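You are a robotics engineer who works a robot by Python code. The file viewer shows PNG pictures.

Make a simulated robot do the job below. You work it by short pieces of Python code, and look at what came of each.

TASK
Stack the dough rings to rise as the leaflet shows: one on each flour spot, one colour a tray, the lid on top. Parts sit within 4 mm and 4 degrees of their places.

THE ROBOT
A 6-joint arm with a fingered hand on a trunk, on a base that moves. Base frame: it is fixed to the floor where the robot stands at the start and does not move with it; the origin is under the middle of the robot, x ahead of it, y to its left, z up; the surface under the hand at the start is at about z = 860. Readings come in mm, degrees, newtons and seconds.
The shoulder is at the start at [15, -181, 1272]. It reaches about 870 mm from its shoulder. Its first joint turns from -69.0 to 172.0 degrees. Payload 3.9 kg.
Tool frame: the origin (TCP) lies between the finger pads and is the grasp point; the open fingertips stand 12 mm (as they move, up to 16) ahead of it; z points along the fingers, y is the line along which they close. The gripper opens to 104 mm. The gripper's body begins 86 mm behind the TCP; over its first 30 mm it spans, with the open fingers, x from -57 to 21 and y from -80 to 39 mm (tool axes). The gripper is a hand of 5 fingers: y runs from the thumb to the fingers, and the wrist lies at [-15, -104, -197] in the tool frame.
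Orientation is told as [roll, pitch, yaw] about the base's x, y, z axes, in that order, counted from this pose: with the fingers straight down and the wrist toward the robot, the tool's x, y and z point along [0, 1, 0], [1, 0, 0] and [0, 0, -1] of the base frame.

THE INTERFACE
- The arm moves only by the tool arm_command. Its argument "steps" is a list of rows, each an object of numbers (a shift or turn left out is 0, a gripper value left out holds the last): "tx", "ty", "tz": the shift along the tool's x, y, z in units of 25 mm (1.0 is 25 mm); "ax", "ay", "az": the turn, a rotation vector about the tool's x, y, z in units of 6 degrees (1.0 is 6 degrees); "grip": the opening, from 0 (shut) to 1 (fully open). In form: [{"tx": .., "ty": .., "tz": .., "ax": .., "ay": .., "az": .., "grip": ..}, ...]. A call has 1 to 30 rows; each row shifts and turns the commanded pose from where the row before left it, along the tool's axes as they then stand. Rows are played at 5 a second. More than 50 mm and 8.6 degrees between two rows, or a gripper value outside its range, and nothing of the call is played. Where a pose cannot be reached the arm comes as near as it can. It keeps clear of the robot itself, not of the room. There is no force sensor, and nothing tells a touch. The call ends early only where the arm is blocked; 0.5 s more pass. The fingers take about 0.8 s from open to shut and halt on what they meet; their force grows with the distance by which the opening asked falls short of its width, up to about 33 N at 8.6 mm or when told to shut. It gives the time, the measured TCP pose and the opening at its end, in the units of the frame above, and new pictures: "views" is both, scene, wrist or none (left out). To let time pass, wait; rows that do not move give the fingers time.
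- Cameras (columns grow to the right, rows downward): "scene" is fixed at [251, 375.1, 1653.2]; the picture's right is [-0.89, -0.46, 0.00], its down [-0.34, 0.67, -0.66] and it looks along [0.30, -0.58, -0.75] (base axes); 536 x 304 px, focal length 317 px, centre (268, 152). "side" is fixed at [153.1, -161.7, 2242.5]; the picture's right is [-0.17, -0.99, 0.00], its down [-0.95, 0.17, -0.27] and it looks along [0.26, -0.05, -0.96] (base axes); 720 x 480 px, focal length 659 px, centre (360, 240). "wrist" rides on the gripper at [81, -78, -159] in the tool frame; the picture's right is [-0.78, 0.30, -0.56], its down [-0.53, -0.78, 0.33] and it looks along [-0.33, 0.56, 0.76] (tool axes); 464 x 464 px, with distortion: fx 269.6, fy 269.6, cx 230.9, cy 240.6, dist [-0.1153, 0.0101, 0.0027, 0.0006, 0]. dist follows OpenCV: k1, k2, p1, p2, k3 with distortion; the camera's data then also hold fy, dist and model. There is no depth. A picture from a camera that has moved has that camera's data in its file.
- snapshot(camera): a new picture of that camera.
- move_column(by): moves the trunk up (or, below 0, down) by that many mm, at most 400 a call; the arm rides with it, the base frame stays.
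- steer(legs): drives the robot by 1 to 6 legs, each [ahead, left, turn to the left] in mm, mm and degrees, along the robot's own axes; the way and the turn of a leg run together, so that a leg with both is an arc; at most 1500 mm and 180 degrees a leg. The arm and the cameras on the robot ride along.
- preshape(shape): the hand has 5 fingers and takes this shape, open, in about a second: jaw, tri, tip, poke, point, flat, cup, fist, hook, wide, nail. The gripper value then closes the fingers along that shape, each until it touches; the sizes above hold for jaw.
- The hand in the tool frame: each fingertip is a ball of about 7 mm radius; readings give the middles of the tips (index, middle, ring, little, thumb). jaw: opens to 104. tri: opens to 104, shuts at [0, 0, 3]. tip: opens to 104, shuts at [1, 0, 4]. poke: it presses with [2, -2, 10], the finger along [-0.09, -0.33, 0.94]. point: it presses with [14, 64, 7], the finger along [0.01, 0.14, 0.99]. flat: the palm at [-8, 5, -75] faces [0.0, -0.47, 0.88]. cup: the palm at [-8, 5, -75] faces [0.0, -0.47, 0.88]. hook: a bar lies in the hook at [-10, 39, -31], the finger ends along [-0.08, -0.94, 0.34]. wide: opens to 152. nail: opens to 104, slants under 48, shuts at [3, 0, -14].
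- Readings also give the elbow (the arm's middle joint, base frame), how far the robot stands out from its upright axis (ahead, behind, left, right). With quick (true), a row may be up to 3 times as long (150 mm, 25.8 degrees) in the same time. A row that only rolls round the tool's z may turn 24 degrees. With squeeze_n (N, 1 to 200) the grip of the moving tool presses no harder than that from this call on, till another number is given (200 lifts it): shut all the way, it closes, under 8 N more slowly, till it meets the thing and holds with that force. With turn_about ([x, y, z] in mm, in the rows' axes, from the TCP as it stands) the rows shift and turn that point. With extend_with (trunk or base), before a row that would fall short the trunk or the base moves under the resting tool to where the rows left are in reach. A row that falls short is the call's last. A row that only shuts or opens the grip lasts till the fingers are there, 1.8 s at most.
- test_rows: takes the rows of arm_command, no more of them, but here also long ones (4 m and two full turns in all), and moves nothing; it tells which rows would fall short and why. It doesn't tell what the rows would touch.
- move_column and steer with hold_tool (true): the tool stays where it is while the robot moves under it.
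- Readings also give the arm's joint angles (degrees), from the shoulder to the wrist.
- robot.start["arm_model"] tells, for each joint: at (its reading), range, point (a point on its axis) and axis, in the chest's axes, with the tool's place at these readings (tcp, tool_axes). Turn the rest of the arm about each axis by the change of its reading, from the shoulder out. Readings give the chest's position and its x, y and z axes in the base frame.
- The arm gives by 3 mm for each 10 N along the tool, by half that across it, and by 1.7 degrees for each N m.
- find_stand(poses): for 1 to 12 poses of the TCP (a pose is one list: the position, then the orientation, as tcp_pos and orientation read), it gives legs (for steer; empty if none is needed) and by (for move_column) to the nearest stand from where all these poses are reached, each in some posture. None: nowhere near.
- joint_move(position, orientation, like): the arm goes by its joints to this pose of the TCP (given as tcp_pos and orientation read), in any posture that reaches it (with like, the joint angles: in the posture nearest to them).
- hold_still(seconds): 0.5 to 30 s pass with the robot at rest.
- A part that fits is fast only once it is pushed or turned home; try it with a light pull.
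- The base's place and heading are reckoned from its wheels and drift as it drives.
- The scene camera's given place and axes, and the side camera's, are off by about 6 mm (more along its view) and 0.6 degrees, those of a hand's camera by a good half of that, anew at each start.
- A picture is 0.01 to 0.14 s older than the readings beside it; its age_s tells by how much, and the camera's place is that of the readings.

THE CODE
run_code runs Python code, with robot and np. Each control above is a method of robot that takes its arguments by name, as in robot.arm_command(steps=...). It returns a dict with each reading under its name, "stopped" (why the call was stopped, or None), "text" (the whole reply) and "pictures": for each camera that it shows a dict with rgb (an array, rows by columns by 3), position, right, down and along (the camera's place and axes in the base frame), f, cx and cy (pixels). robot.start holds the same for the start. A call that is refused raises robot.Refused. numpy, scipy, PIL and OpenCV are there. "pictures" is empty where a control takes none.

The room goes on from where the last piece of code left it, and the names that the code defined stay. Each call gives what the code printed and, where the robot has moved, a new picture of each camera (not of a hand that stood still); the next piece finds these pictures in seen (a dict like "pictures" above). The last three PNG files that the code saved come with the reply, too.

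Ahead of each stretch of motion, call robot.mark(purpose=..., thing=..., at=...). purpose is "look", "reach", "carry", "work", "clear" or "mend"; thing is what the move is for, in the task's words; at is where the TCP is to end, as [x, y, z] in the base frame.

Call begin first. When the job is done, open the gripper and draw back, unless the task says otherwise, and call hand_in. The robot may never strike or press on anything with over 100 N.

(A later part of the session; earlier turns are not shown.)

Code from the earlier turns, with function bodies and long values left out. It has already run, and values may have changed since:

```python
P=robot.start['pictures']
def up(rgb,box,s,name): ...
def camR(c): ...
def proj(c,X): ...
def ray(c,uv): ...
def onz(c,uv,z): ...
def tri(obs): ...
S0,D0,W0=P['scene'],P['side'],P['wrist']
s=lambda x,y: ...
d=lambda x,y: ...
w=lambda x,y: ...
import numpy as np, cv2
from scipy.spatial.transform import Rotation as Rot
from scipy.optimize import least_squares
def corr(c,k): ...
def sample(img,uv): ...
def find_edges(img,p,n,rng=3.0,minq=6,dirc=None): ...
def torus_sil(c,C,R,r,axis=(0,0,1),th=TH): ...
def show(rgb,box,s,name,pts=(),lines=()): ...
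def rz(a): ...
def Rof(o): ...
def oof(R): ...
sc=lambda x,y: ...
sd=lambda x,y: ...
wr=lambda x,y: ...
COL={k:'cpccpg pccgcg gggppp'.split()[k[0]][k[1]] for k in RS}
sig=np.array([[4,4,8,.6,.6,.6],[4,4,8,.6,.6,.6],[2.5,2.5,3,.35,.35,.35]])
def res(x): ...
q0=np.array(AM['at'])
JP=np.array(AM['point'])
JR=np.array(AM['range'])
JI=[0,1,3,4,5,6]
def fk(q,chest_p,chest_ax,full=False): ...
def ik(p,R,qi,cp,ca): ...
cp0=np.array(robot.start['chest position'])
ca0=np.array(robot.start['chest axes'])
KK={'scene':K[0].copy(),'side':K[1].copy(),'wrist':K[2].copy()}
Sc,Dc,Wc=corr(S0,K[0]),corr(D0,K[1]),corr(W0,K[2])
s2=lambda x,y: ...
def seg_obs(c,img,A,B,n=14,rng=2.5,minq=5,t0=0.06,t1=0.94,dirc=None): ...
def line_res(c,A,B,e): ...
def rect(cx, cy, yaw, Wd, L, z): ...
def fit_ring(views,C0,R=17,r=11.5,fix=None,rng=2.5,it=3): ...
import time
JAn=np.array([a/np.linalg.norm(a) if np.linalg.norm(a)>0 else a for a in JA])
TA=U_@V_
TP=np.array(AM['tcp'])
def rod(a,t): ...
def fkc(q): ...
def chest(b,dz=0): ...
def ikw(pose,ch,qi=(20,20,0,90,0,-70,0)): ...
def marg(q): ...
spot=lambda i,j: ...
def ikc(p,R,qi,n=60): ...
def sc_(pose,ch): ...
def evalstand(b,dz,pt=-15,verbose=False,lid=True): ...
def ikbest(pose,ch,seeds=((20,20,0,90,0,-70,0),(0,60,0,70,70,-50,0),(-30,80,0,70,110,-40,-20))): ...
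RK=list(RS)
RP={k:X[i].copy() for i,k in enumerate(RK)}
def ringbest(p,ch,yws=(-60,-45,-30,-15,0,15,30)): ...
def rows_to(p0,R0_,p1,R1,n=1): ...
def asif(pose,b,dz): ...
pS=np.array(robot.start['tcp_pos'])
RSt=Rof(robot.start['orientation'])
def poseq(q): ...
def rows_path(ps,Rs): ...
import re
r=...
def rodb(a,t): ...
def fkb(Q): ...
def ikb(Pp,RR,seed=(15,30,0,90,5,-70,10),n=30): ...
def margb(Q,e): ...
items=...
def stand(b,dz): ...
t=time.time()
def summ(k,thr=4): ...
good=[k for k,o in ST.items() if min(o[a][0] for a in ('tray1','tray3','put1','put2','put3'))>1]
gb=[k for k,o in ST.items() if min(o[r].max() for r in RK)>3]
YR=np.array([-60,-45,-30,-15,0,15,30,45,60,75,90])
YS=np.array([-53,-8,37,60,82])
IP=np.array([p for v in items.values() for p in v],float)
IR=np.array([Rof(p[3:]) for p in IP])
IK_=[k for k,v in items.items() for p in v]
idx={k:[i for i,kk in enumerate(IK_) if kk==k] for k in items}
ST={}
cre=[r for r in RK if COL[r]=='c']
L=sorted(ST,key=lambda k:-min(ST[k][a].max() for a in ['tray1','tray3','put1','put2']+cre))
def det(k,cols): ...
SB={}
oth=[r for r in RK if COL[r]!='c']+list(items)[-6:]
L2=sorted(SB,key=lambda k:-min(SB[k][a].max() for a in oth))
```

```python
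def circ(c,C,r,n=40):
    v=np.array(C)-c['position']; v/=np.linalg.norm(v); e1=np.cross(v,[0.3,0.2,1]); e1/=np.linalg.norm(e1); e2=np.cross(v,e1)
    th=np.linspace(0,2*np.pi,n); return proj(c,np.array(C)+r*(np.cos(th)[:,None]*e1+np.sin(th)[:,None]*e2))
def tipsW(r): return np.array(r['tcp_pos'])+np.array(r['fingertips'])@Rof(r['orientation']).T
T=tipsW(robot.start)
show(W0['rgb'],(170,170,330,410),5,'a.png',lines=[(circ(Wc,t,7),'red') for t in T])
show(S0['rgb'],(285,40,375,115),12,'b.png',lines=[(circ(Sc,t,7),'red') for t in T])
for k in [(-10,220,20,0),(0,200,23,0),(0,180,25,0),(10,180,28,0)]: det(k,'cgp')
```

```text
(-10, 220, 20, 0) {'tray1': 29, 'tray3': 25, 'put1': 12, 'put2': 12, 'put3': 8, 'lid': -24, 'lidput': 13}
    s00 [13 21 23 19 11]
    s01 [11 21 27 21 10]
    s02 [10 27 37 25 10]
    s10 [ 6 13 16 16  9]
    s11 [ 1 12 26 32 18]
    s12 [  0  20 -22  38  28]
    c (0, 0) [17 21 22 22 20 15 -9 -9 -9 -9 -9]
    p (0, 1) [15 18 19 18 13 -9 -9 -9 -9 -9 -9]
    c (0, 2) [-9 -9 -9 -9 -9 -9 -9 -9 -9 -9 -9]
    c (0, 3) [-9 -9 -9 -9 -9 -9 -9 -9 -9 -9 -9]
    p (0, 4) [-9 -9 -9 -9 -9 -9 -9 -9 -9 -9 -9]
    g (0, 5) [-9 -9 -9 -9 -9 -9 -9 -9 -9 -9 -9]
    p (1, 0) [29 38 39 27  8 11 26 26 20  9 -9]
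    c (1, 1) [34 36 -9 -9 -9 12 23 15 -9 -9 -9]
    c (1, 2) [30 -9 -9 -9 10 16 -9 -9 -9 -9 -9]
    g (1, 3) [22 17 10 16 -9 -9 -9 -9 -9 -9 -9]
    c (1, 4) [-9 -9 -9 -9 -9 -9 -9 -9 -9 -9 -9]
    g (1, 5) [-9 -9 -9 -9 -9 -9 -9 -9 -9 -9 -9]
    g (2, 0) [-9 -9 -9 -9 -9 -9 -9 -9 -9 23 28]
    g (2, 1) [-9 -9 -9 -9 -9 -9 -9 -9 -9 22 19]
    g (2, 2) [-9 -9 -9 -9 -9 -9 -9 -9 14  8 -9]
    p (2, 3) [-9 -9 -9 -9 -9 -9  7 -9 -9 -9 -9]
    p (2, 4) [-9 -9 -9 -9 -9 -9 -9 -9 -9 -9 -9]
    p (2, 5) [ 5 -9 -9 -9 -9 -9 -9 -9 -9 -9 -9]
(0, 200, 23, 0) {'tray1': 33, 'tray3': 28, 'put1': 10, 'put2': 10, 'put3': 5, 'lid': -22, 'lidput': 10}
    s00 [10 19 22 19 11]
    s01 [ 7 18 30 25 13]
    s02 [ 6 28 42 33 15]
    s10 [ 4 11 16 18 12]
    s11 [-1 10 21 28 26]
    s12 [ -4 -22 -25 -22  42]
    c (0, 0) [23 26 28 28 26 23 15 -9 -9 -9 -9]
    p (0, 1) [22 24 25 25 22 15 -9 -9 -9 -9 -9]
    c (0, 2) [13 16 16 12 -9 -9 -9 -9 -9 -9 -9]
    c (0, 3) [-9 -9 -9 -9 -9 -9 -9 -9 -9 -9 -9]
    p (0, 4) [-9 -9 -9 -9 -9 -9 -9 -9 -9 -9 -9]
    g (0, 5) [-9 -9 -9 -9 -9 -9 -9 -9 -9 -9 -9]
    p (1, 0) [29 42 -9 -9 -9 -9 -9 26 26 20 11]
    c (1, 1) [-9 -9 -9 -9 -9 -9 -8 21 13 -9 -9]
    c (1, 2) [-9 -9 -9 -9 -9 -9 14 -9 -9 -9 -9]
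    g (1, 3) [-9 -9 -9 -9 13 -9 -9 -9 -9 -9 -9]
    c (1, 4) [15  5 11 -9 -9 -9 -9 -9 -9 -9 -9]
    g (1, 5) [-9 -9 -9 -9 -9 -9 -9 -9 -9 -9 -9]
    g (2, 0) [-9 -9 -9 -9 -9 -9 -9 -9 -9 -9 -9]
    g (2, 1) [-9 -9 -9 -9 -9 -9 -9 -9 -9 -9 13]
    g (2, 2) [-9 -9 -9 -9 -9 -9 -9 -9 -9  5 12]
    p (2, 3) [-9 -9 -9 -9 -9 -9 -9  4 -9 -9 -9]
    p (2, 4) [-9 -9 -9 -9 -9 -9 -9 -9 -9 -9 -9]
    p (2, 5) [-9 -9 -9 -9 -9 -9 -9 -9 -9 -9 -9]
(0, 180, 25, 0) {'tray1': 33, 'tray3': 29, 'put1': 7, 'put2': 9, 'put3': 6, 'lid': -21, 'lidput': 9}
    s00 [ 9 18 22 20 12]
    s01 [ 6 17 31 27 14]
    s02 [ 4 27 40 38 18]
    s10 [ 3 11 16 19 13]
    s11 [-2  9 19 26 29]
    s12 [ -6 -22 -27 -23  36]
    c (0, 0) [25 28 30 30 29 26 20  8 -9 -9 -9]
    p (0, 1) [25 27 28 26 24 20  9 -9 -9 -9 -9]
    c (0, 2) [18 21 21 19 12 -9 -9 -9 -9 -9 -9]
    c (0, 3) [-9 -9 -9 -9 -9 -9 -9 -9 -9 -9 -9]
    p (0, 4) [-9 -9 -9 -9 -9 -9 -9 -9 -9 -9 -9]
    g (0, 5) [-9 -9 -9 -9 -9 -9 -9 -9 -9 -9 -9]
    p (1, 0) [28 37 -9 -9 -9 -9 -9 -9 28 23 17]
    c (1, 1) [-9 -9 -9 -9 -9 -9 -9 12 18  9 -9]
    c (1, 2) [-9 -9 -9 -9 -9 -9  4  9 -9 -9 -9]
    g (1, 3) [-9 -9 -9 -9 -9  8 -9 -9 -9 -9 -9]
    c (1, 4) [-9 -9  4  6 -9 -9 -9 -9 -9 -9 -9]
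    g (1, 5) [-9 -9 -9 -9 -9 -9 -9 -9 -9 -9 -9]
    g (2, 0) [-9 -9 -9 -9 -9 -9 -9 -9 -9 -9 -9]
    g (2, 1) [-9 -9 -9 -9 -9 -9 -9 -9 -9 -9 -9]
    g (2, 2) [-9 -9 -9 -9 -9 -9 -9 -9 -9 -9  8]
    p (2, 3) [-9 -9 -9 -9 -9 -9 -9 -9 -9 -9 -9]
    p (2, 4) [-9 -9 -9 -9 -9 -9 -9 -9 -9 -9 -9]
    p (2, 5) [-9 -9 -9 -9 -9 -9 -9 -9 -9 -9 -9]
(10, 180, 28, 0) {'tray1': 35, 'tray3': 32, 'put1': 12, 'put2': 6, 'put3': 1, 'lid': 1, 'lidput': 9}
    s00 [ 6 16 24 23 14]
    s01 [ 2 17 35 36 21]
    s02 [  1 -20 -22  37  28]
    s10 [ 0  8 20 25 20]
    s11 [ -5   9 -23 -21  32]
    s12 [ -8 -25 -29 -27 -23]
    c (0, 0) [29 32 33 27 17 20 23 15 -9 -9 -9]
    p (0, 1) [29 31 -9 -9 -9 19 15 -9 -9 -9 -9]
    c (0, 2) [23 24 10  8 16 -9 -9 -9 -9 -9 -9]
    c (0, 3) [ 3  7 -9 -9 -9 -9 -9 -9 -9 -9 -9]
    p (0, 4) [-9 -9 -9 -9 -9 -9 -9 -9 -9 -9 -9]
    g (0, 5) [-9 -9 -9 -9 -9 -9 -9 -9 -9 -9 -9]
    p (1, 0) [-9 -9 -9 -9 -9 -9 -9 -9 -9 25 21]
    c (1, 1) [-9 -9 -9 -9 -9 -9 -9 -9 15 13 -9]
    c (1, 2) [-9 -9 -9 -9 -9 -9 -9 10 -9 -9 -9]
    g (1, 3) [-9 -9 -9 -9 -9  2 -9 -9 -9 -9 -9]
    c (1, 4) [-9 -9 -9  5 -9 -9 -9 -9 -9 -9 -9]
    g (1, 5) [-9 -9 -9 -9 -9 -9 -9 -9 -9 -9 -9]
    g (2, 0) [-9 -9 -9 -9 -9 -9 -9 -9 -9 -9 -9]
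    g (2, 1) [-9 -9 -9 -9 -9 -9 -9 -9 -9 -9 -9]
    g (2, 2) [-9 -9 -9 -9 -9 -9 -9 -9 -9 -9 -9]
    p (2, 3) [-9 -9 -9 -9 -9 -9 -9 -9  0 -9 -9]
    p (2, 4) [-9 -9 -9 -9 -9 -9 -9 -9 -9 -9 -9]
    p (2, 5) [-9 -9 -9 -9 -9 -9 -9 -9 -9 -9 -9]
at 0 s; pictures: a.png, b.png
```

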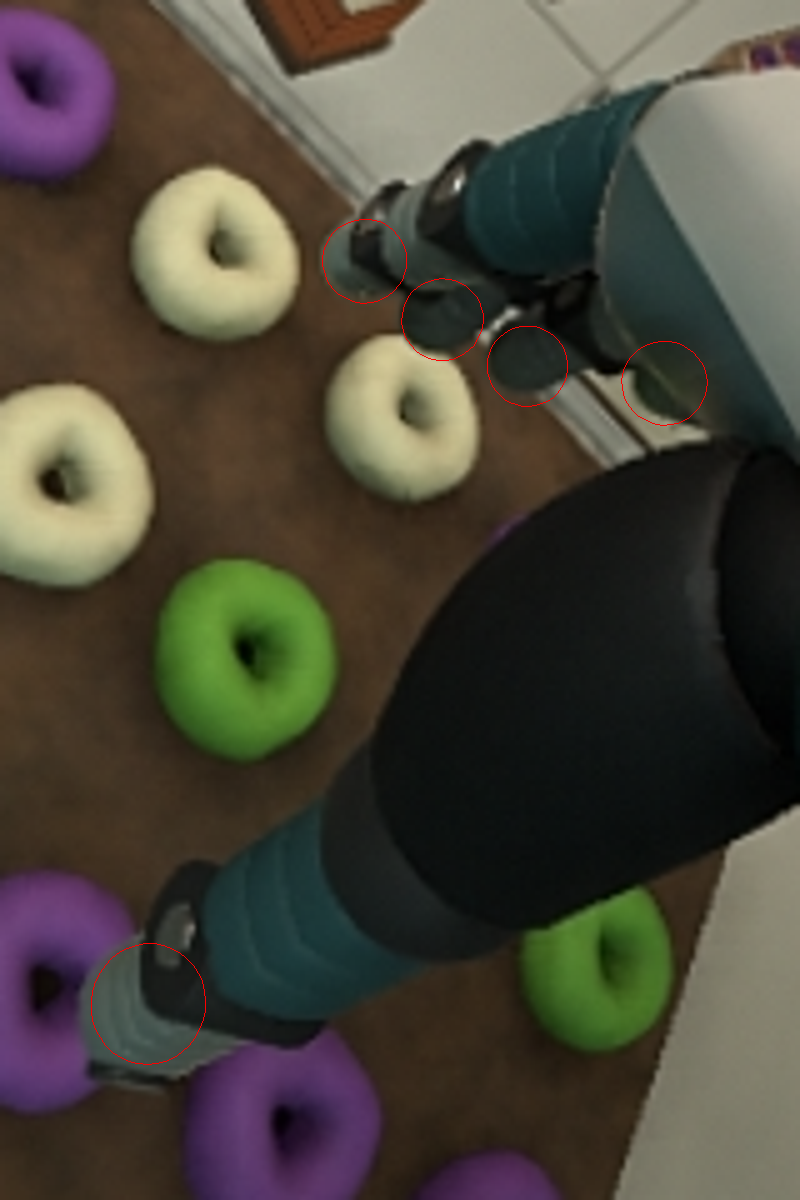

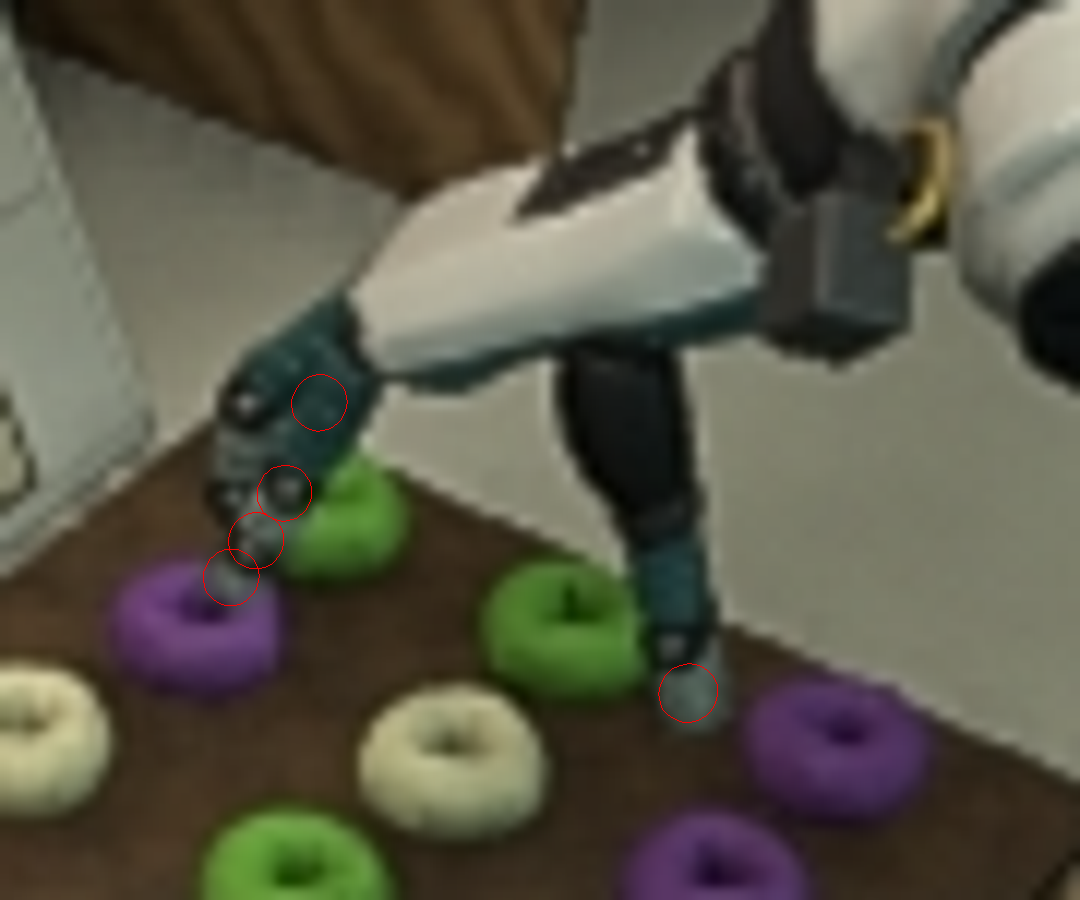

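```python
def mk(items):
    IP=np.array([p for v in items.values() for p in v],float); IR=np.array([Rof(p[3:]) for p in IP]); ks=[k for k,v in items.items() for p in v]
    ix={k:[i for i,kk in enumerate(ks) if kk==k] for k in items}
    def st(b,dz):
        cp,Cx=chest(b,dz); Q,e=ikb((IP[:,:3]-cp)@Cx,Cx.T@IR); m=margb(Q,e)
        return {k:m[ix[k]] for k in items}
    return st
YR=[-60,-45,-30,-15,0,15,30]
itA={k:items[k] for k in ('tray1','tray3','put1','put2','put3')}
for k in [(0,0),(1,1),(1,2),(0,2),(2,0),(2,1),(2,2),(0,1),(1,0)]: itA[k]=[[RP[k][0],RP[k][1],z,0,0,y] for z in (882,950) for y in YR]
for i,j in ((0,0),(1,0),(1,1),(0,1)): itA['s%d%d'%(i,j)]=[[*spot(i,j),z,0,0,y] for z in (900,1060) for y in (-53,-8,37,82)]
stA=mk(itA)
def red(o): return {k:(v[0] if len(v)==1 else v.reshape(2,-1).min(0).max()) for k,v in o.items()}
RA={}
for bx in (0,35,70):
  for by in (180,220,260,300):
    for h in (5,10,15,20):
      for dz in (0,40,75):
        o=red(stA((bx,by,h),dz)); o['c3']=max(o.pop((1,2)),o.pop((0,2))); RA[(bx,by,h,dz)]=o
for k in sorted(RA,key=lambda k:-min(RA[k].values()))[:10]: print(k,{a:int(v) for a,v in RA[k].items()})
itB={}
for k in [(0,2),(0,3),(1,4),(0,5),(1,3),(1,5),(0,4),(2,3),(2,4),(2,5)]: itB[k]=[[RP[k][0],RP[k][1],z,0,0,y] for z in (882,950) for y in YR]
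for i,j in ((0,2),(1,2),(0,1)): itB['s%d%d'%(i,j)]=[[*spot(i,j),z,0,0,y] for z in (900,1060) for y in (-53,-8,37,82)]
stB=mk(itB); RB={}
for bx in (-20,15,50,85):
  for by in (0,40,80,120):
    for h in (-5,0,5,10):
      for dz in (0,40,75): RB[(bx,by,h,dz)]=red(stB((bx,by,h),dz))
for k in sorted(RB,key=lambda k:-min(RB[k].values()))[:10]: print(k,{a:int(v) for a,v in RB[k].items()})
```

```text
(35, 260, 5, 40) {'tray1': 22, 'tray3': 20, 'put1': -3, 'put2': -4, 'put3': -1, (0, 0): 13, (1, 1): 29, (2, 0): 31, (2, 1): 36, (2, 2): 21, (0, 1): 5, (1, 0): 33, 's00': 15, 's10': 5, 's11': 12, 's01': 16, 'c3': 22}
(35, 220, 5, 75) {'tray1': 17, 'tray3': 16, 'put1': -13, 'put2': -15, 'put3': -15, (0, 0): 14, (1, 1): 29, (2, 0): 30, (2, 1): 35, (2, 2): 19, (0, 1): 9, (1, 0): 33, 's00': 11, 's10': 3, 's11': 12, 's01': 19, 'c3': 24}
(0, 180, 5, 75) {'tray1': 13, 'tray3': 7, 'put1': -18, 'put2': -19, 'put3': -19, (0, 0): 7, (1, 1): 27, (2, 0): 39, (2, 1): 36, (2, 2): 38, (0, 1): 0, (1, 0): 30, 's00': 9, 's10': 3, 's11': 11, 's01': 18, 'c3': 23}
(0, 180, 5, 40) {'tray1': 13, 'tray3': 12, 'put1': -19, 'put2': -19, 'put3': -18, (0, 0): 13, (1, 1): 31, (2, 0): 37, (2, 1): 33, (2, 2): 37, (0, 1): 10, (1, 0): 33, 's00': 9, 's10': 0, 's11': 8, 's01': 18, 'c3': 26}
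(0, 220, 5, 40) {'tray1': 17, 'tray3': 12, 'put1': -10, 'put2': -9, 'put3': -7, (0, 0): 7, (1, 1): 27, (2, 0): 38, (2, 1): 37, (2, 2): 25, (0, 1): -20, (1, 0): 31, 's00': 13, 's10': 6, 's11': 10, 's01': 19, 'c3': 22}
(70, 300, 5, 75) {'tray1': 25, 'tray3': 23, 'put1': 6, 'put2': 8, 'put3': 9, (0, 0): 12, (1, 1): 26, (2, 0): 34, (2, 1): 13, (2, 2): 7, (0, 1): -20, (1, 0): 32, 's00': 17, 's10': 11, 's11': 24, 's01': 21, 'c3': 17}
(0, 220, 10, 75) {'tray1': 22, 'tray3': 13, 'put1': -4, 'put2': -5, 'put3': -3, (0, 0): 7, (1, 1): 27, (2, 0): 34, (2, 1): 37, (2, 2): 8, (0, 1): -20, (1, 0): 30, 's00': 18, 's10': 11, 's11': 18, 's01': 23, 'c3': 20}
(0, 220, 5, 0) {'tray1': 17, 'tray3': 16, 'put1': -10, 'put2': -8, 'put3': -6, (0, 0): 13, (1, 1): 30, (2, 0): 33, (2, 1): 32, (2, 2): -20, (0, 1): 9, (1, 0): 34, 's00': 14, 's10': 4, 's11': 4, 's01': 14, 'c3': 25}
(35, 300, 5, 0) {'tray1': 27, 'tray3': 23, 'put1': 8, 'put2': 11, 'put3': 8, (0, 0): 12, (1, 1): 28, (2, 0): 26, (2, 1): -20, (2, 2): 15, (0, 1): -20, (1, 0): 33, 's00': 11, 's10': 2, 's11': 13, 's01': 13, 'c3': 19}
(70, 260, 5, 75) {'tray1': 20, 'tray3': 18, 'put1': -4, 'put2': -5, 'put3': -6, (0, 0): 18, (1, 1): 30, (2, 0): 29, (2, 1): -21, (2, 2): 2, (0, 1): 12, (1, 0): 34, 's00': 14, 's10': 6, 's11': 18, 's01': 18, 'c3': 23}
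(50, 0, 0, 75) {(0, 2): 26, (0, 3): 22, (1, 4): 35, (0, 5): 5, (1, 3): 37, (1, 5): 28, (0, 4): 19, (2, 3): 23, (2, 4): 30, (2, 5): 26, 's02': 5, 's12': -5, 's01': -1}
(50, 0, -5, 40) {(0, 2): 26, (0, 3): 22, (1, 4): 36, (0, 5): 7, (1, 3): 38, (1, 5): 29, (0, 4): 19, (2, 3): 25, (2, 4): 28, (2, 5): 38, 's02': 1, 's12': -8, 's01': -6}
(85, 0, -5, 75) {(0, 2): 27, (0, 3): 25, (1, 4): 36, (0, 5): 12, (1, 3): 37, (1, 5): 30, (0, 4): 22, (2, 3): 21, (2, 4): 28, (2, 5): 30, 's02': 0, 's12': -10, 's01': -9}
(50, 0, -5, 0) {(0, 2): 28, (0, 3): 25, (1, 4): 38, (0, 5): 13, (1, 3): 37, (1, 5): 32, (0, 4): 23, (2, 3): 18, (2, 4): 22, (2, 5): 31, 's02': 0, 's12': -12, 's01': -6}
(15, 0, 0, 0) {(0, 2): 26, (0, 3): 22, (1, 4): 37, (0, 5): 6, (1, 3): 38, (1, 5): 30, (0, 4): 19, (2, 3): 20, (2, 4): 27, (2, 5): -20, 's02': 5, 's12': -8, 's01': 0}
(85, 0, -5, 40) {(0, 2): 29, (0, 3): 28, (1, 4): 39, (0, 5): 17, (1, 3): 39, (1, 5): 33, (0, 4): 25, (2, 3): 17, (2, 4): 23, (2, 5): -20, 's02': -1, 's12': -13, 's01': -9}
(50, 40, -5, 0) {(0, 2): 27, (0, 3): 21, (1, 4): 35, (0, 5): -20, (1, 3): 37, (1, 5): 28, (0, 4): 17, (2, 3): 20, (2, 4): 30, (2, 5): 24, 's02': 0, 's12': -13, 's01': -2}
(85, 40, -5, 40) {(0, 2): 29, (0, 3): 24, (1, 4): 36, (0, 5): 7, (1, 3): 39, (1, 5): 29, (0, 4): 20, (2, 3): 21, (2, 4): -20, (2, 5): 24, 's02': -3, 's12': -15, 's01': -4}
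(15, 0, -5, 0) {(0, 2): 23, (0, 3): 18, (1, 4): 34, (0, 5): -20, (1, 3): 34, (1, 5): 28, (0, 4): 15, (2, 3): 33, (2, 4): 38, (2, 5): 39, 's02': 3, 's12': -7, 's01': -13}
(15, 0, 0, 40) {(0, 2): 23, (0, 3): 18, (1, 4): 34, (0, 5): -20, (1, 3): 36, (1, 5): 27, (0, 4): 15, (2, 3): 25, (2, 4): 30, (2, 5): 38, 's02': 8, 's12': -4, 's01': -8}
at 0 s; pictures: none, as the robot has not moved
```

```python
itA={'tray1':[[759,-8,1075,0,-15,-13.7]],'put1':[[506,45,915,0,-15,-8]],'put1h':[[506,45,1000,0,-15,-8]]}
for k in [(0,0),(1,1),(1,2),(0,2)]: itA[k]=[[RP[k][0],RP[k][1],z,0,0,y] for z in (882,960) for y in YR]
for i,j in ((0,0),(1,0),(1,1),(0,1)): itA['s%d%d'%(i,j)]=[[*spot(i,j),z,0,0,y] for z in (900,965) for y in (-53,-8,37,82)]
stA=mk(itA); RA={};RAf={}
for bx in (0,25,50,75):
  for by in (200,230,260,290,320):
    for h in (5,9,13,17,21):
      o=stA((bx,by,h),0); RAf[(bx,by,h)]=o; o=red(o); o['c3']=max(o.pop((1,2)),o.pop((0,2))); RA[(bx,by,h)]=o
L=sorted(RA,key=lambda k:-min(RA[k].values()))
for k in L[:8]: print(k,{a:int(v) for a,v in RA[k].items()})
for a,v in RAf[L[0]].items(): print(a,v.reshape(2,-1).min(0).astype(int) if len(v)>1 else v)
```

```text
(0, 260, 13) {'tray1': 27, 'put1': 10, 'put1h': 12, (0, 0): 15, (1, 1): 31, 's00': 26, 's10': 19, 's11': 30, 's01': 28, 'c3': 24}
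(0, 290, 13) {'tray1': 27, 'put1': 20, 'put1h': 11, (0, 0): 10, (1, 1): 27, 's00': 27, 's10': 22, 's11': 34, 's01': 30, 'c3': 19}
(25, 290, 9) {'tray1': 29, 'put1': 12, 'put1h': 9, (0, 0): 14, (1, 1): 29, 's00': 24, 's10': 18, 's11': 29, 's01': 27, 'c3': 21}
(0, 260, 17) {'tray1': 30, 'put1': 19, 'put1h': 9, (0, 0): 18, (1, 1): 31, 's00': 27, 's10': 23, 's11': 30, 's01': 32, 'c3': 16}
(0, 230, 17) {'tray1': 30, 'put1': 8, 'put1h': 10, (0, 0): 21, (1, 1): 33, 's00': 26, 's10': 20, 's11': 29, 's01': 30, 'c3': 15}
(25, 320, 9) {'tray1': 28, 'put1': 19, 'put1h': 9, (0, 0): 8, (1, 1): 25, 's00': 25, 's10': 21, 's11': 33, 's01': 28, 'c3': 15}
(50, 320, 5) {'tray1': 30, 'put1': 15, 'put1h': 7, (0, 0): 13, (1, 1): 27, 's00': 22, 's10': 16, 's11': 29, 's01': 25, 'c3': 18}
(25, 260, 13) {'tray1': 32, 'put1': 10, 'put1h': 7, (0, 0): 21, (1, 1): 32, 's00': 24, 's10': 18, 's11': 27, 's01': 28, 'c3': 7}
tray1 [27.67]
put1 [10.88]
put1h [12.25]
(0, 0) [  8  13  15  14   9 -21 -24]
(1, 1) [ 28  30  31 -20  24  22  13]
(1, 2) [ 22  24 -20  21  14 -21 -25]
(0, 2) [-24 -23 -24 -25 -28 -30 -32]
s00 [10 15 26 13]
s10 [ 1  7 19  8]
s11 [10 19 30 12]
s01 [19 26 28 11]
at 0 s; pictures: none, as the robot has not moved
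```

```python
LAST=dict(robot.start); LOG=[]
def brief(r):
    print({k:r[k] for k in ('stopped','time_s','tcp_pos','orientation','gripper_width','joint angles','robot x, y, heading','chest position') if k in r})
def drive(to):
    global LAST
    b=np.array(LAST['robot x, y, heading'],float); th=to[2]-b[2]
    v=rz(-(b[2]+th/2))[:2,:2]@(np.array(to[:2])-b[:2]); h=np.radians(th)/2
    if abs(h)>1e-4: v=v*h/np.sin(h)
    r=robot.steer(legs=[[float(v[0]),float(v[1]),float(th)]]); LAST=r; LOG.append(r); brief(r); return r
robot.mark(purpose='reach',thing='top tray',at=[548,11,1065])
r=drive((10,265,14))
print(r['text'])
```

```text
{'stopped': None, 'time_s': 2.5, 'tcp_pos': [544.6, -16.4, 1065.1], 'orientation': [0.2, 0.0, 12.8], 'gripper_width': 103.6, 'joint angles': [17.2, 53.2, 0.0, 124.5, 48.4, -91.3, 27.0], 'robot x, y, heading': [17.4, 244.4, 12.8], 'chest position': [-8.3, 234.6, 1271.9]}
time_s: 2.5
tcp_pos: [544.6, -16.4, 1065.1]
orientation: [0.2, 0.0, 12.8]
gripper_width: 103.6
shape: jaw
fingertips: [[6.8, 58.4, 2.8], [-11.4, 59.1, 3.9], [-28.2, 58.7, 0.0], [-42.4, 56.9, -19.3], [-0.4, -59.2, 1.6]]
joint angles: [17.2, 53.2, 0.0, 124.5, 48.4, -91.3, 27.0]
elbow: [211.5, -167.9, 1086.9]
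trunk travel left (down, up): [-375.0, 82.0]
robot x, y, heading: [17.4, 244.4, 12.8]
stands out: [534.0, 308.0, 284.0, 530.0]
chest position: [-8.3, 234.6, 1271.9]
chest axes: [[0.9748, 0.222, -0.0196], [-0.222, 0.975, 0.0037], [0.02, 0.0008, 0.9998]]
at 3 s; pictures: scene, wrist, side
```

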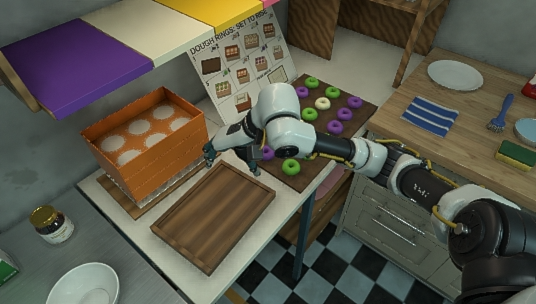

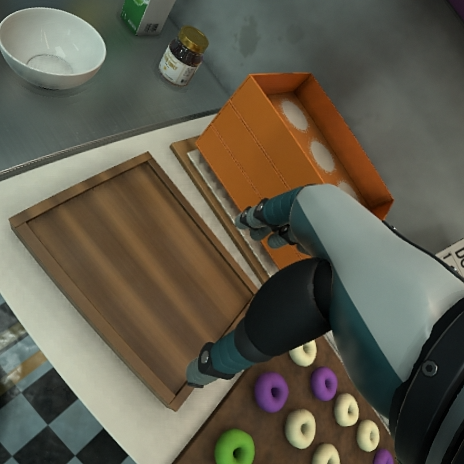

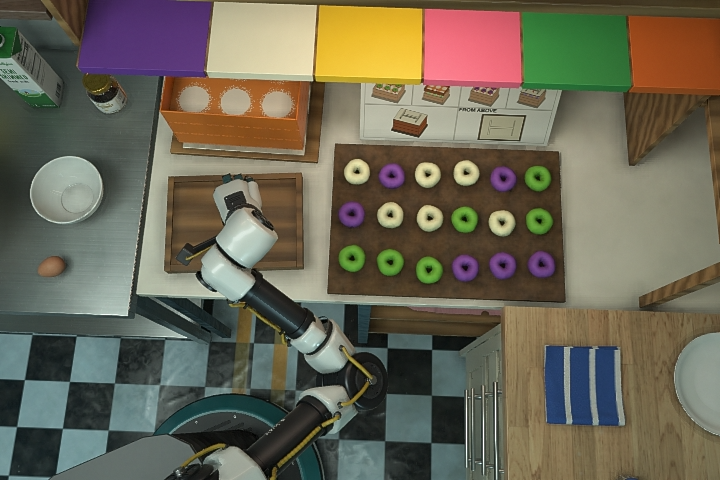

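```python
lib3=r'''
def T2(t,c):
    # reported frame -> room frame; t=(dx,dy,dyaw) about PIV
    R=rz(t[2]); o=dict(c); o['position']=R@(np.array(c['position'])-PIV)+PIV+[t[0],t[1],t[3] if len(t)>3 else 0]
    for k in ('right','down','along'): o[k]=R@np.array(c[k])
    return o
PIV=np.array([600.,-100,0])
def to_room(t,p): return rz(t[2])@(np.array(p)-PIV)+PIV+[t[0],t[1],0]
def to_rep(t,p): return rz(-t[2])@(np.array(p)-PIV-[t[0],t[1],0])+PIV
def capsules(r,t=(0,0,0),wrist=False):
    p=np.array(r['tcp_pos']); R=Rof(r['orientation']); F=np.array(r['fingertips']); tw=lambda x:to_room(t,p+R@np.array(x,float))
    C=[]
    for f,kn in zip(F[:4],[(10,25,-72),(-10,28,-74),(-28,25,-75),(-44,18,-82)]):
        mid=(f+kn)/2+[0,14,-2]; C+=[(tw(f),tw(mid),13),(tw(mid),tw(kn),15)]
    C+=[(tw(F[4]),tw((F[4]+[0,-45,-100])/2+[0,-6,0]),14),(tw((F[4]+[0,-45,-100])/2+[0,-6,0]),tw((0,-45,-100)),23)]
    for x in (5,-18,-40): C.append((tw((x,20,-78)),tw((x*.5-8,-55,-135)),24))
    C.append((tw((-15,-55,-135)),tw((-15,-104,-197)),45))
    if not wrist:
        C.append((tw((81,-78,-159)),tw((0,-70,-160)),26))
        _,_,ps=fk(np.array(r['joint angles']),np.array(r['chest position']),np.array(r['chest axes']),True); ps=[to_room(t,x) for x in ps]
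        C+=[(ps[1],ps[2],65),(ps[2],ps[3],60),(ps[3],ps[4],62),(ps[4],ps[5],62),(ps[4],ps[4]+(ps[4]-ps[5])*.5,55)]
        C.append((ps[3],ps[3]+(ps[3]-ps[2])*0+ (ps[4]-ps[3])*0.95+np.array(r['chest axes'])[1]*55,52))
    return C
def occ_caps(o,X,C):
    out=np.zeros(len(X),bool)
    for a,b,rad in C:
        for f in np.linspace(0,1,max(2,int(np.linalg.norm(b-a)/rad*2)+1)):
            c=a+(b-a)*f; D=X-o; L=np.linalg.norm(D,axis=1); U=D/L[:,None]; t=np.clip(U@(c-o),0,L)
            out|=np.linalg.norm(o+U*t[:,None]-c,axis=1)<rad
    return out
def occ_box(o,X,box,pad=-0.8):
    C,R,h=box; oo=R.T@(o-C); D=(X-o)@R; D=np.where(np.abs(D)<1e-9,1e-9,D); h=np.array(h)+pad
    t1=(-h-oo)/D; t2=(h-oo)/D; tn=np.minimum(t1,t2).max(1); tf=np.maximum(t1,t2).min(1)
    return (tn<tf)&(tn<0.995)&(tf>0)
BE=[(0,1,'n','b'),(1,2,'r','b'),(2,3,'f','b'),(3,0,'l','b'),(4,5,'n','t'),(5,6,'r','t'),(6,7,'f','t'),(7,4,'l','t'),(0,4,'n','l'),(1,5,'n','r'),(2,6,'r','f'),(3,7,'f','l')]
BN={'n':(-1,0,0),'f':(1,0,0),'l':(0,1,0),'r':(0,-1,0),'t':(0,0,1),'b':(0,0,-1)}
SG=np.array([[-1,1,-1],[-1,-1,-1],[1,-1,-1],[1,1,-1],[-1,1,1],[-1,-1,1],[1,-1,1],[1,1,1]],float)
def bcorn(box): return box[0]+(SG*box[2])@box[1].T
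def sil_edges(o,box):
    C,R,h=box; oo=R.T@(o-C); vis={k:(oo@np.array(n))>np.abs(np.array(n))@np.array(h) for k,n in BN.items()}
    return [i for i,(a,b,f1,f2) in enumerate(BE) if vis[f1]!=vis[f2]]
def mkbox(cx,cy,yaw,Wd,L,z0,z1): return (np.array([cx,cy,(z0+z1)/2]),rz(yaw),np.array([Wd/2,L/2,(z1-z0)/2]))
AWN=mkbox(718+125,0-25,-11.6,255,1400,1278,1305)
def edge_obs(c,img,A,B,occ,rng,step=3.0,minq=6,t0=0.03):
    L=np.linalg.norm(np.diff(proj(c,[A,B]),axis=0)); n=int(np.clip(L/step,3,60))
    t=np.linspace(t0,1-t0,n); X=A+t[:,None]*(B-A)
    q=(X-c['position'])@camR(c).T; X=X[(q[:,2]>30)&(np.hypot(q[:,0],q[:,1])<1.6*q[:,2])]
    if len(X): X=X[~occ(c['position'],X)]
    if len(X)<2: return np.zeros((0,2))
    p=proj(c,X); q=proj(c,X+(B-A)*1e-3)-p; q/=np.linalg.norm(q,axis=1)[:,None]
    e,ok,m=find_edges(img,p,np.c_[q[:,1],-q[:,0]],rng,minq)
    return e[ok]
def camrays(c,uv):
    return ray(c,uv)@camR(c).T
'''
exec(lib3)
VIEWS=[]
def addviews(r,pics,stand,kinds=('scene','side','wrist')):
    out=[]
    for k in kinds:
        if k in pics:
            v=dict(kind=k,cam={a:b for a,b in pics[k].items() if a!='rgb'},rgb=pics[k]['rgb'],r={a:b for a,b in r.items() if a!='pictures'},stand=stand); VIEWS.append(v); out.append(v)
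    return out
addviews(robot.start,P,0); addviews(LAST,seen,1)
STD={0:np.zeros(3),1:np.zeros(3)}
def vcam(v,KK_=None,STD_=None):
    KK_=KK_ or KK; STD_=STD_ or STD
    c=corr(v['cam'],KK_[v['kind']])
    return T2(STD_[v['stand']],c) if v['kind']=='wrist' else c
G=dict(zt=867.,bx=598.9,by=31.4,byaw=-8.1,bW=210.5,bL=290.5,bz=891.,sx=850.9,sy=-30.3,syaw=-13.73,sW=188.4,sL=268.5,sz0=912.,sz1=1058.,
       dx=0,dy=0,dyaw=-11.6,dW=300,dL=480,dz=873.)
bd=onz(Dc,[sd(594,697),sd(1305,721),sd(1287,275),sd(616,251)],873); print(bd)
G.update(dx=bd[:,0].mean(),dy=bd[:,1].mean(),dW=np.linalg.norm(bd[0]-bd[3]),dL=np.linalg.norm(bd[0]-bd[1]))
def boxes(G): return {'base':mkbox(G['bx'],G['by'],G['byaw'],G['bW'],G['bL'],G['zt'],G['bz']),'stack':mkbox(G['sx'],G['sy'],G['syaw'],G['sW'],G['sL'],G['sz0'],G['sz1']),'board':mkbox(G['dx'],G['dy'],G['dyaw'],G['dW'],G['dL'],G['zt'],G['dz'])}
def boxlines(c,box,edges=range(12)):
    Cn=bcorn(box); return [proj(c,Cn[BE[i][0]]+np.linspace(0,1,12)[:,None]*(Cn[BE[i][1]]-Cn[BE[i][0]])) for i in edges]
v=VIEWS[5]; c=vcam(v)
show(v['rgb'],(0,0,464,464),2.8,'a.png',lines=[(l,'red') for b_ in boxes(G).values() for l in boxlines(c,b_,sil_edges(c['position'],b_))]+[(torus_sil(c,RP[k],15,13)[0],'yellow') for k in RK[:3]+RK[6:9]+RK[12:14]])
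print(seen['scene']['position'],seen['side']['position'])
```

```text
[[ 414.88 -140.58  873.  ]
 [ 312.58 -627.77  873.  ]
 [ 640.59 -699.11  873.  ]
 [ 745.38 -210.58  873.  ]]
[ 251.   375.1 1653.2] [ 153.1 -161.7 2242.5]
at 3 s; pictures: a.png
```

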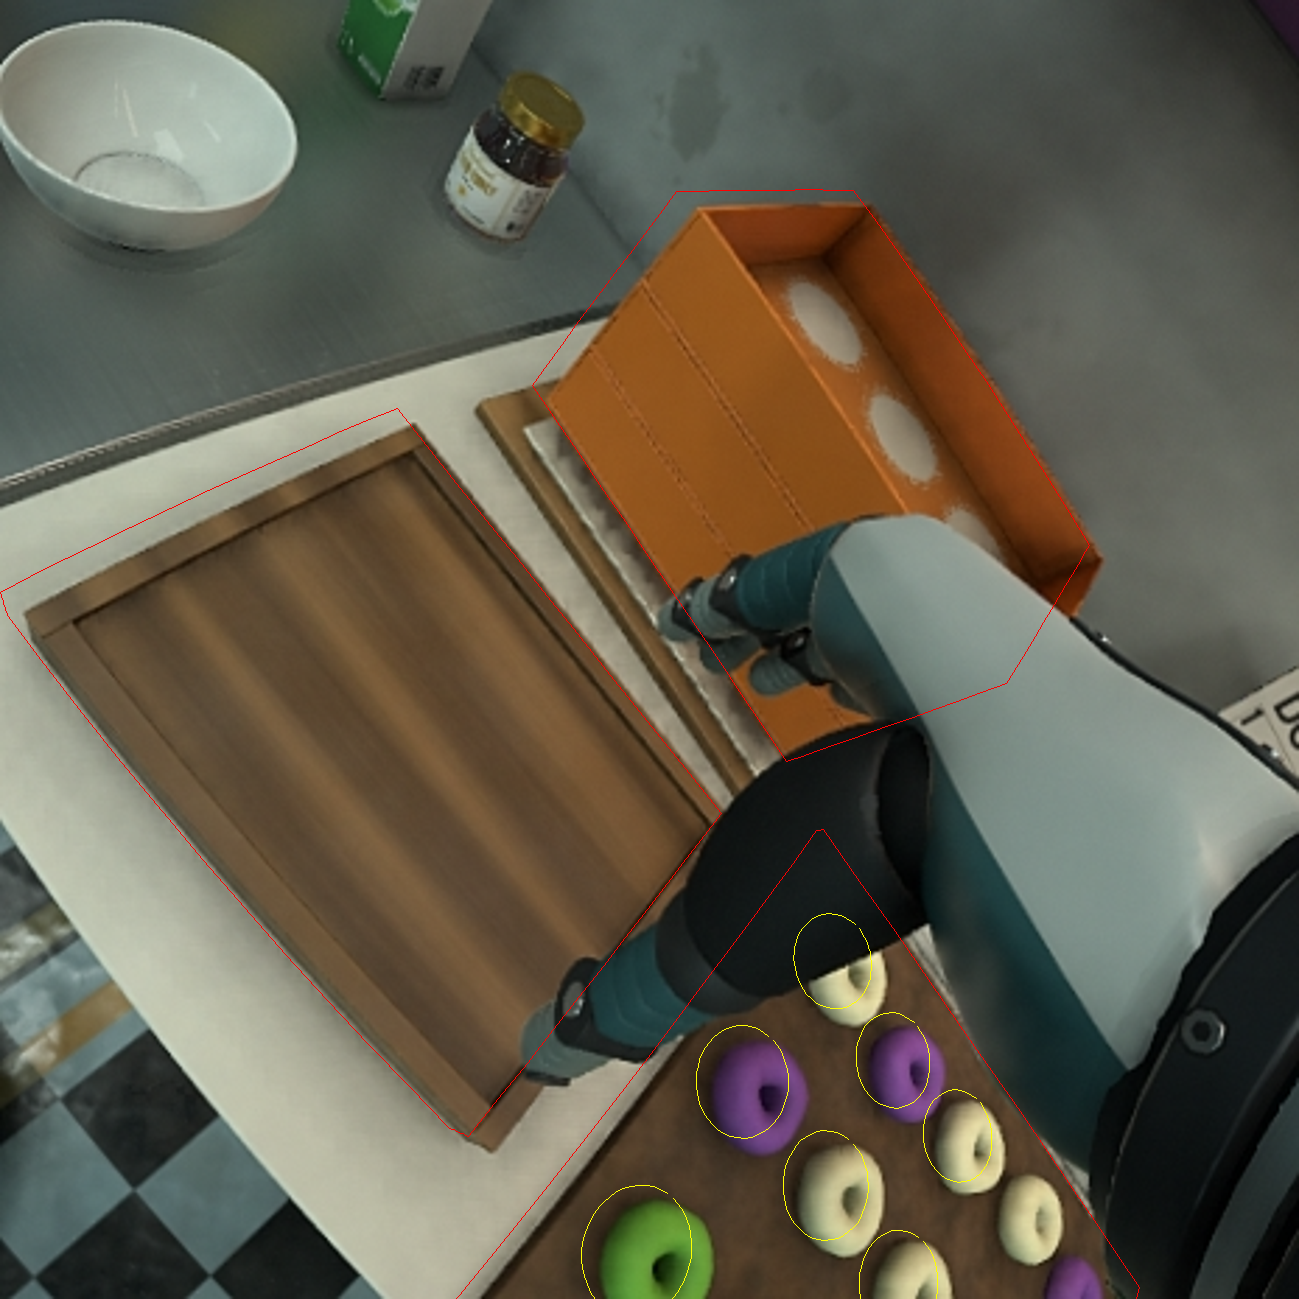

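```python
lib4=r'''
def view_occ(v,bxs,skip=None):
    caps=capsules(v['r'],STD[v['stand']],v['kind']=='wrist')
    def occ(o,X):
        m=occ_caps(o,X,caps)|occ_box(o,X,AWN)
        for k,b in bxs.items():
            if k!=skip: m|=occ_box(o,X,b)
        return m
    return occ
def ring_obs(v,c,C,R,r,occ,rng,axis=(0,0,1)):
    q=(np.array(C)-c['position'])@camR(c).T
    if q[2]<30 or np.hypot(q[0],q[1])>1.5*q[2]: return None
    p,n=torus_sil(c,C,R,r,axis); e,ok,m=find_edges(v['rgb'],p,n,rng,8)
    D=ray(c,p); Xs=c['position']+D*((np.array(C)-c['position'])@D.T)[:,None]
    ok&=~occ(c['position'],Xs)
    return (e,ok) if ok.sum()>=20 else None
def collect(v,rng):
    c=vcam(v); bxs={k:b for k,b in boxes(G).items() if k in v.get('has',bxs_all)}; O=[]
    if 'stack' in bxs and 'sz1' in v: bxs['stack']=mkbox(G['sx'],G['sy'],G['syaw'],G['sW'],G['sL'],G['sz0'],v['sz1'])
    allb=dict(bxs); allb.update(v.get('extra',{}))
    for k,b in bxs.items():
        occ=view_occ(v,allb,k); Cn=bcorn(b)
        for i in sil_edges(c['position'],b):
            if k=='stack' and 'sz1' in v and 4<=i<8: continue
            e=edge_obs(c,v['rgb'],Cn[BE[i][0]],Cn[BE[i][1]],occ,rng)
            if len(e)>=3: O.append(('box',k,i,camrays(c,e),e))
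    allb.pop('board',None); occ=view_occ(v,allb)
    for k in v.get('rings',RK):
        o=ring_obs(v,c,[RP[k][0],RP[k][1],G['rz']],G['rR'],G['rr'],occ,rng)
        if o: O.append(('ring',k,None,camrays(c,o[0][o[1]]),o[0][o[1]]))
    v['obs']=O
bxs_all=('base','stack','board')
def torus_dist(o,D,C,R,r,ax=None):
    # distance of rays from a torus (outer silhouette), as an angle
    a=np.array([0,0,1.]) if ax is None else ax
    t=((C-o)@a)/(D@a); Q=o+D*t[:,None]-C
    for _ in range(4):
        u=Q-np.outer(Q@a,a); u/=np.linalg.norm(u,axis=1)[:,None]; K_=C+R*u
        t=((K_-o)*D).sum(1); Q=o+D*t[:,None]-C
    return (np.linalg.norm(Q+C-K_,axis=1)-r)/t
def view_res(v,c,G_,RP_):
    bx={k:bcorn(b) for k,b in boxes(G_).items()}; R=camR(c); o=c['position']; out=[]
    for ty,k,i,rc,e in v['obs']:
        D=rc@R
        if ty=='box':
            n=np.cross(bx[k][BE[i][0]]-o,bx[k][BE[i][1]]-o); out.append(D@n/np.linalg.norm(n)*c['f']/0.3/max(1,len(D)/10)**.5)
        else: out.append(torus_dist(o,D,np.array([RP_[k][0],RP_[k][1],G_['rz']]),G_['rR'],G_['rr'])*c['f']/0.4/max(1,len(D)/10)**.5)
    return np.concatenate(out) if out else np.zeros(0)
def bundle(views,gkeys,stands,cal=True,rings=True,pose_noise=True):
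    rk=[k for k in RK] if rings else []; kinds=['scene','side','wrist'] if cal else []
    wv=[v for v in views if v['kind']=='wrist'] if pose_noise else []
    x0=np.r_[[G[k] for k in gkeys],np.ravel([STD[s] for s in stands]),np.ravel([KK[k] for k in kinds]),np.ravel([RP[k][:2] for k in rk]),np.zeros(6*len(wv))]
    def un(x):
        G_=dict(G); i=len(gkeys); G_.update(zip(gkeys,x[:i])); S_=dict(STD)
        for s_ in stands: S_[s_]=x[i:i+3]; i+=3
        K_=dict(KK)
        for k in kinds: K_[k]=x[i:i+6]; i+=6
        R_=dict(RP)
        for k in rk: R_[k]=np.r_[x[i:i+2],G_['rz']]; i+=2
        return G_,S_,K_,R_,x[i:].reshape(-1,6)
    def f(x):
        G_,S_,K_,R_,N=un(x); out=[]; j=0
        for v in views:
            c=vcam(v,K_,S_)
            if v['kind']=='wrist' and pose_noise: c=corr(c,N[j]); j+=1
            r=view_res(v,c,G_,R_); out.append(np.sign(r)*np.sqrt(2.25*np.log1p(r*r/2.25)))
        out+=[K_[k]/sg for k,sg in zip(kinds,sig)]; out.append((N/[.3,.3,.3,.06,.06,.06]).ravel()); out.append((x-x0)*1e-2)
        return np.concatenate(out)
    o=least_squares(f,x0,max_nfev=12,x_scale='jac')
    G_,S_,K_,R_,N=un(o.x); G.update(G_); STD.update(S_); KK.update(K_); RP.update(R_)
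    return o,N
'''
exec(lib4)
G.update(rz=886.,rR=15.5,rr=12.7,dyaw=-11.9)
v=VIEWS[5]; u=lambda x,y:np.array([x,y])/2.8
b_=bcorn(boxes(G)['base']); s_=bcorn(boxes(G)['stack'])
man=[(b_[7],u(415,424)),(b_[4],u(26,611)),(b_[5],u(492,1151)),(s_[4],u(699,208)),(s_[7],u(872,205)),(s_[6],u(1101,560)),(RP[(1,0)],u(759,1097)),(RP[(1,1)],u(841,1199))]
o=least_squares(lambda t:np.concatenate([proj(T2(t,corr(v['cam'],KK['wrist'])),X_)[0]-uv for X_,uv in man]),np.zeros(3)); STD[1]=o.x; print(o.x,o.fun)
t=time.time()
for rng in (2.5,1.5):
    for v in VIEWS: collect(v,rng)
    o,N=bundle(VIEWS,list(G),[1])
print(time.time()-t,{k:round(v,2) for k,v in G.items()},STD,KK,N)
for v in VIEWS: print(v['kind'],len(v['obs']),np.median(np.abs(view_res(v,vcam(v),G,RP))))
def showobs(v,box,s,name):
    c=vcam(v); show(v['rgb'],box,s,name,pts=[(o[4],'red') for o in v['obs']],lines=[(l,'cyan') for b_ in boxes(G).values() for l in boxlines(c,b_,sil_edges(c['position'],b_))])
showobs(VIEWS[5],(0,0,464,464),2.8,'a.png'); showobs(VIEWS[0],(65,60,400,290),4,'b.png'); showobs(VIEWS[4],(140,60,590,320),3,'c.png')
```

```text
[-0.38 12.63  0.23] [ 0.33  0.07 -0.21  0.11 -0.49  0.06 -0.27  1.98 -1.09  0.79 -0.01  0.6  -0.28 -1.21 -0.5  -1.09]
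51.35366940498352 {'zt': np.float64(860.86), 'bx': np.float64(602.25), 'by': np.float64(32.91), 'byaw': np.float64(-8.16), 'bW': np.float64(210.68), 'bL': np.float64(291.61), 'bz': np.float64(890.66), 'sx': np.float64(855.99), 'sy': np.float64(-29.2), 'syaw': np.float64(-14.09), 'sW': np.float64(192.04), 'sL': np.float64(272.0), 'sz0': np.float64(908.07), 'sz1': np.float64(1057.97), 'dx': np.float64(529.43), 'dy': np.float64(-419.15), 'dyaw': np.float64(-12.18), 'dW': np.float64(341.38), 'dL': np.float64(501.69), 'dz': np.float64(870.75), 'rz': np.float64(886.15), 'rR': np.float64(15.85), 'rr': np.float64(12.13)} {0: array([0., 0., 0.]), 1: array([ 3.13, 14.29,  0.36])} {'scene': array([ 0.94, -3.29, -4.3 , -0.24,  0.64, -0.05]), 'side': array([ 4.18,  1.04, -1.87,  0.38,  0.14, -0.1 ]), 'wrist': array([-2.24, -1.39,  0.83,  0.39,  0.  , -0.11])} [[ 0.11 -0.1  -0.19 -0.01  0.01 -0.02]
 [-0.14  0.08  0.19  0.02 -0.01  0.02]]
scene 36 0.2593539773051647
side 30 0.2840875689097077
wrist 22 0.3584676863125777
scene 20 0.2689974155361328
side 33 0.27829490663741013
wrist 14 0.3075829893260644
at 3 s; pictures: a.png, b.png, c.png
```

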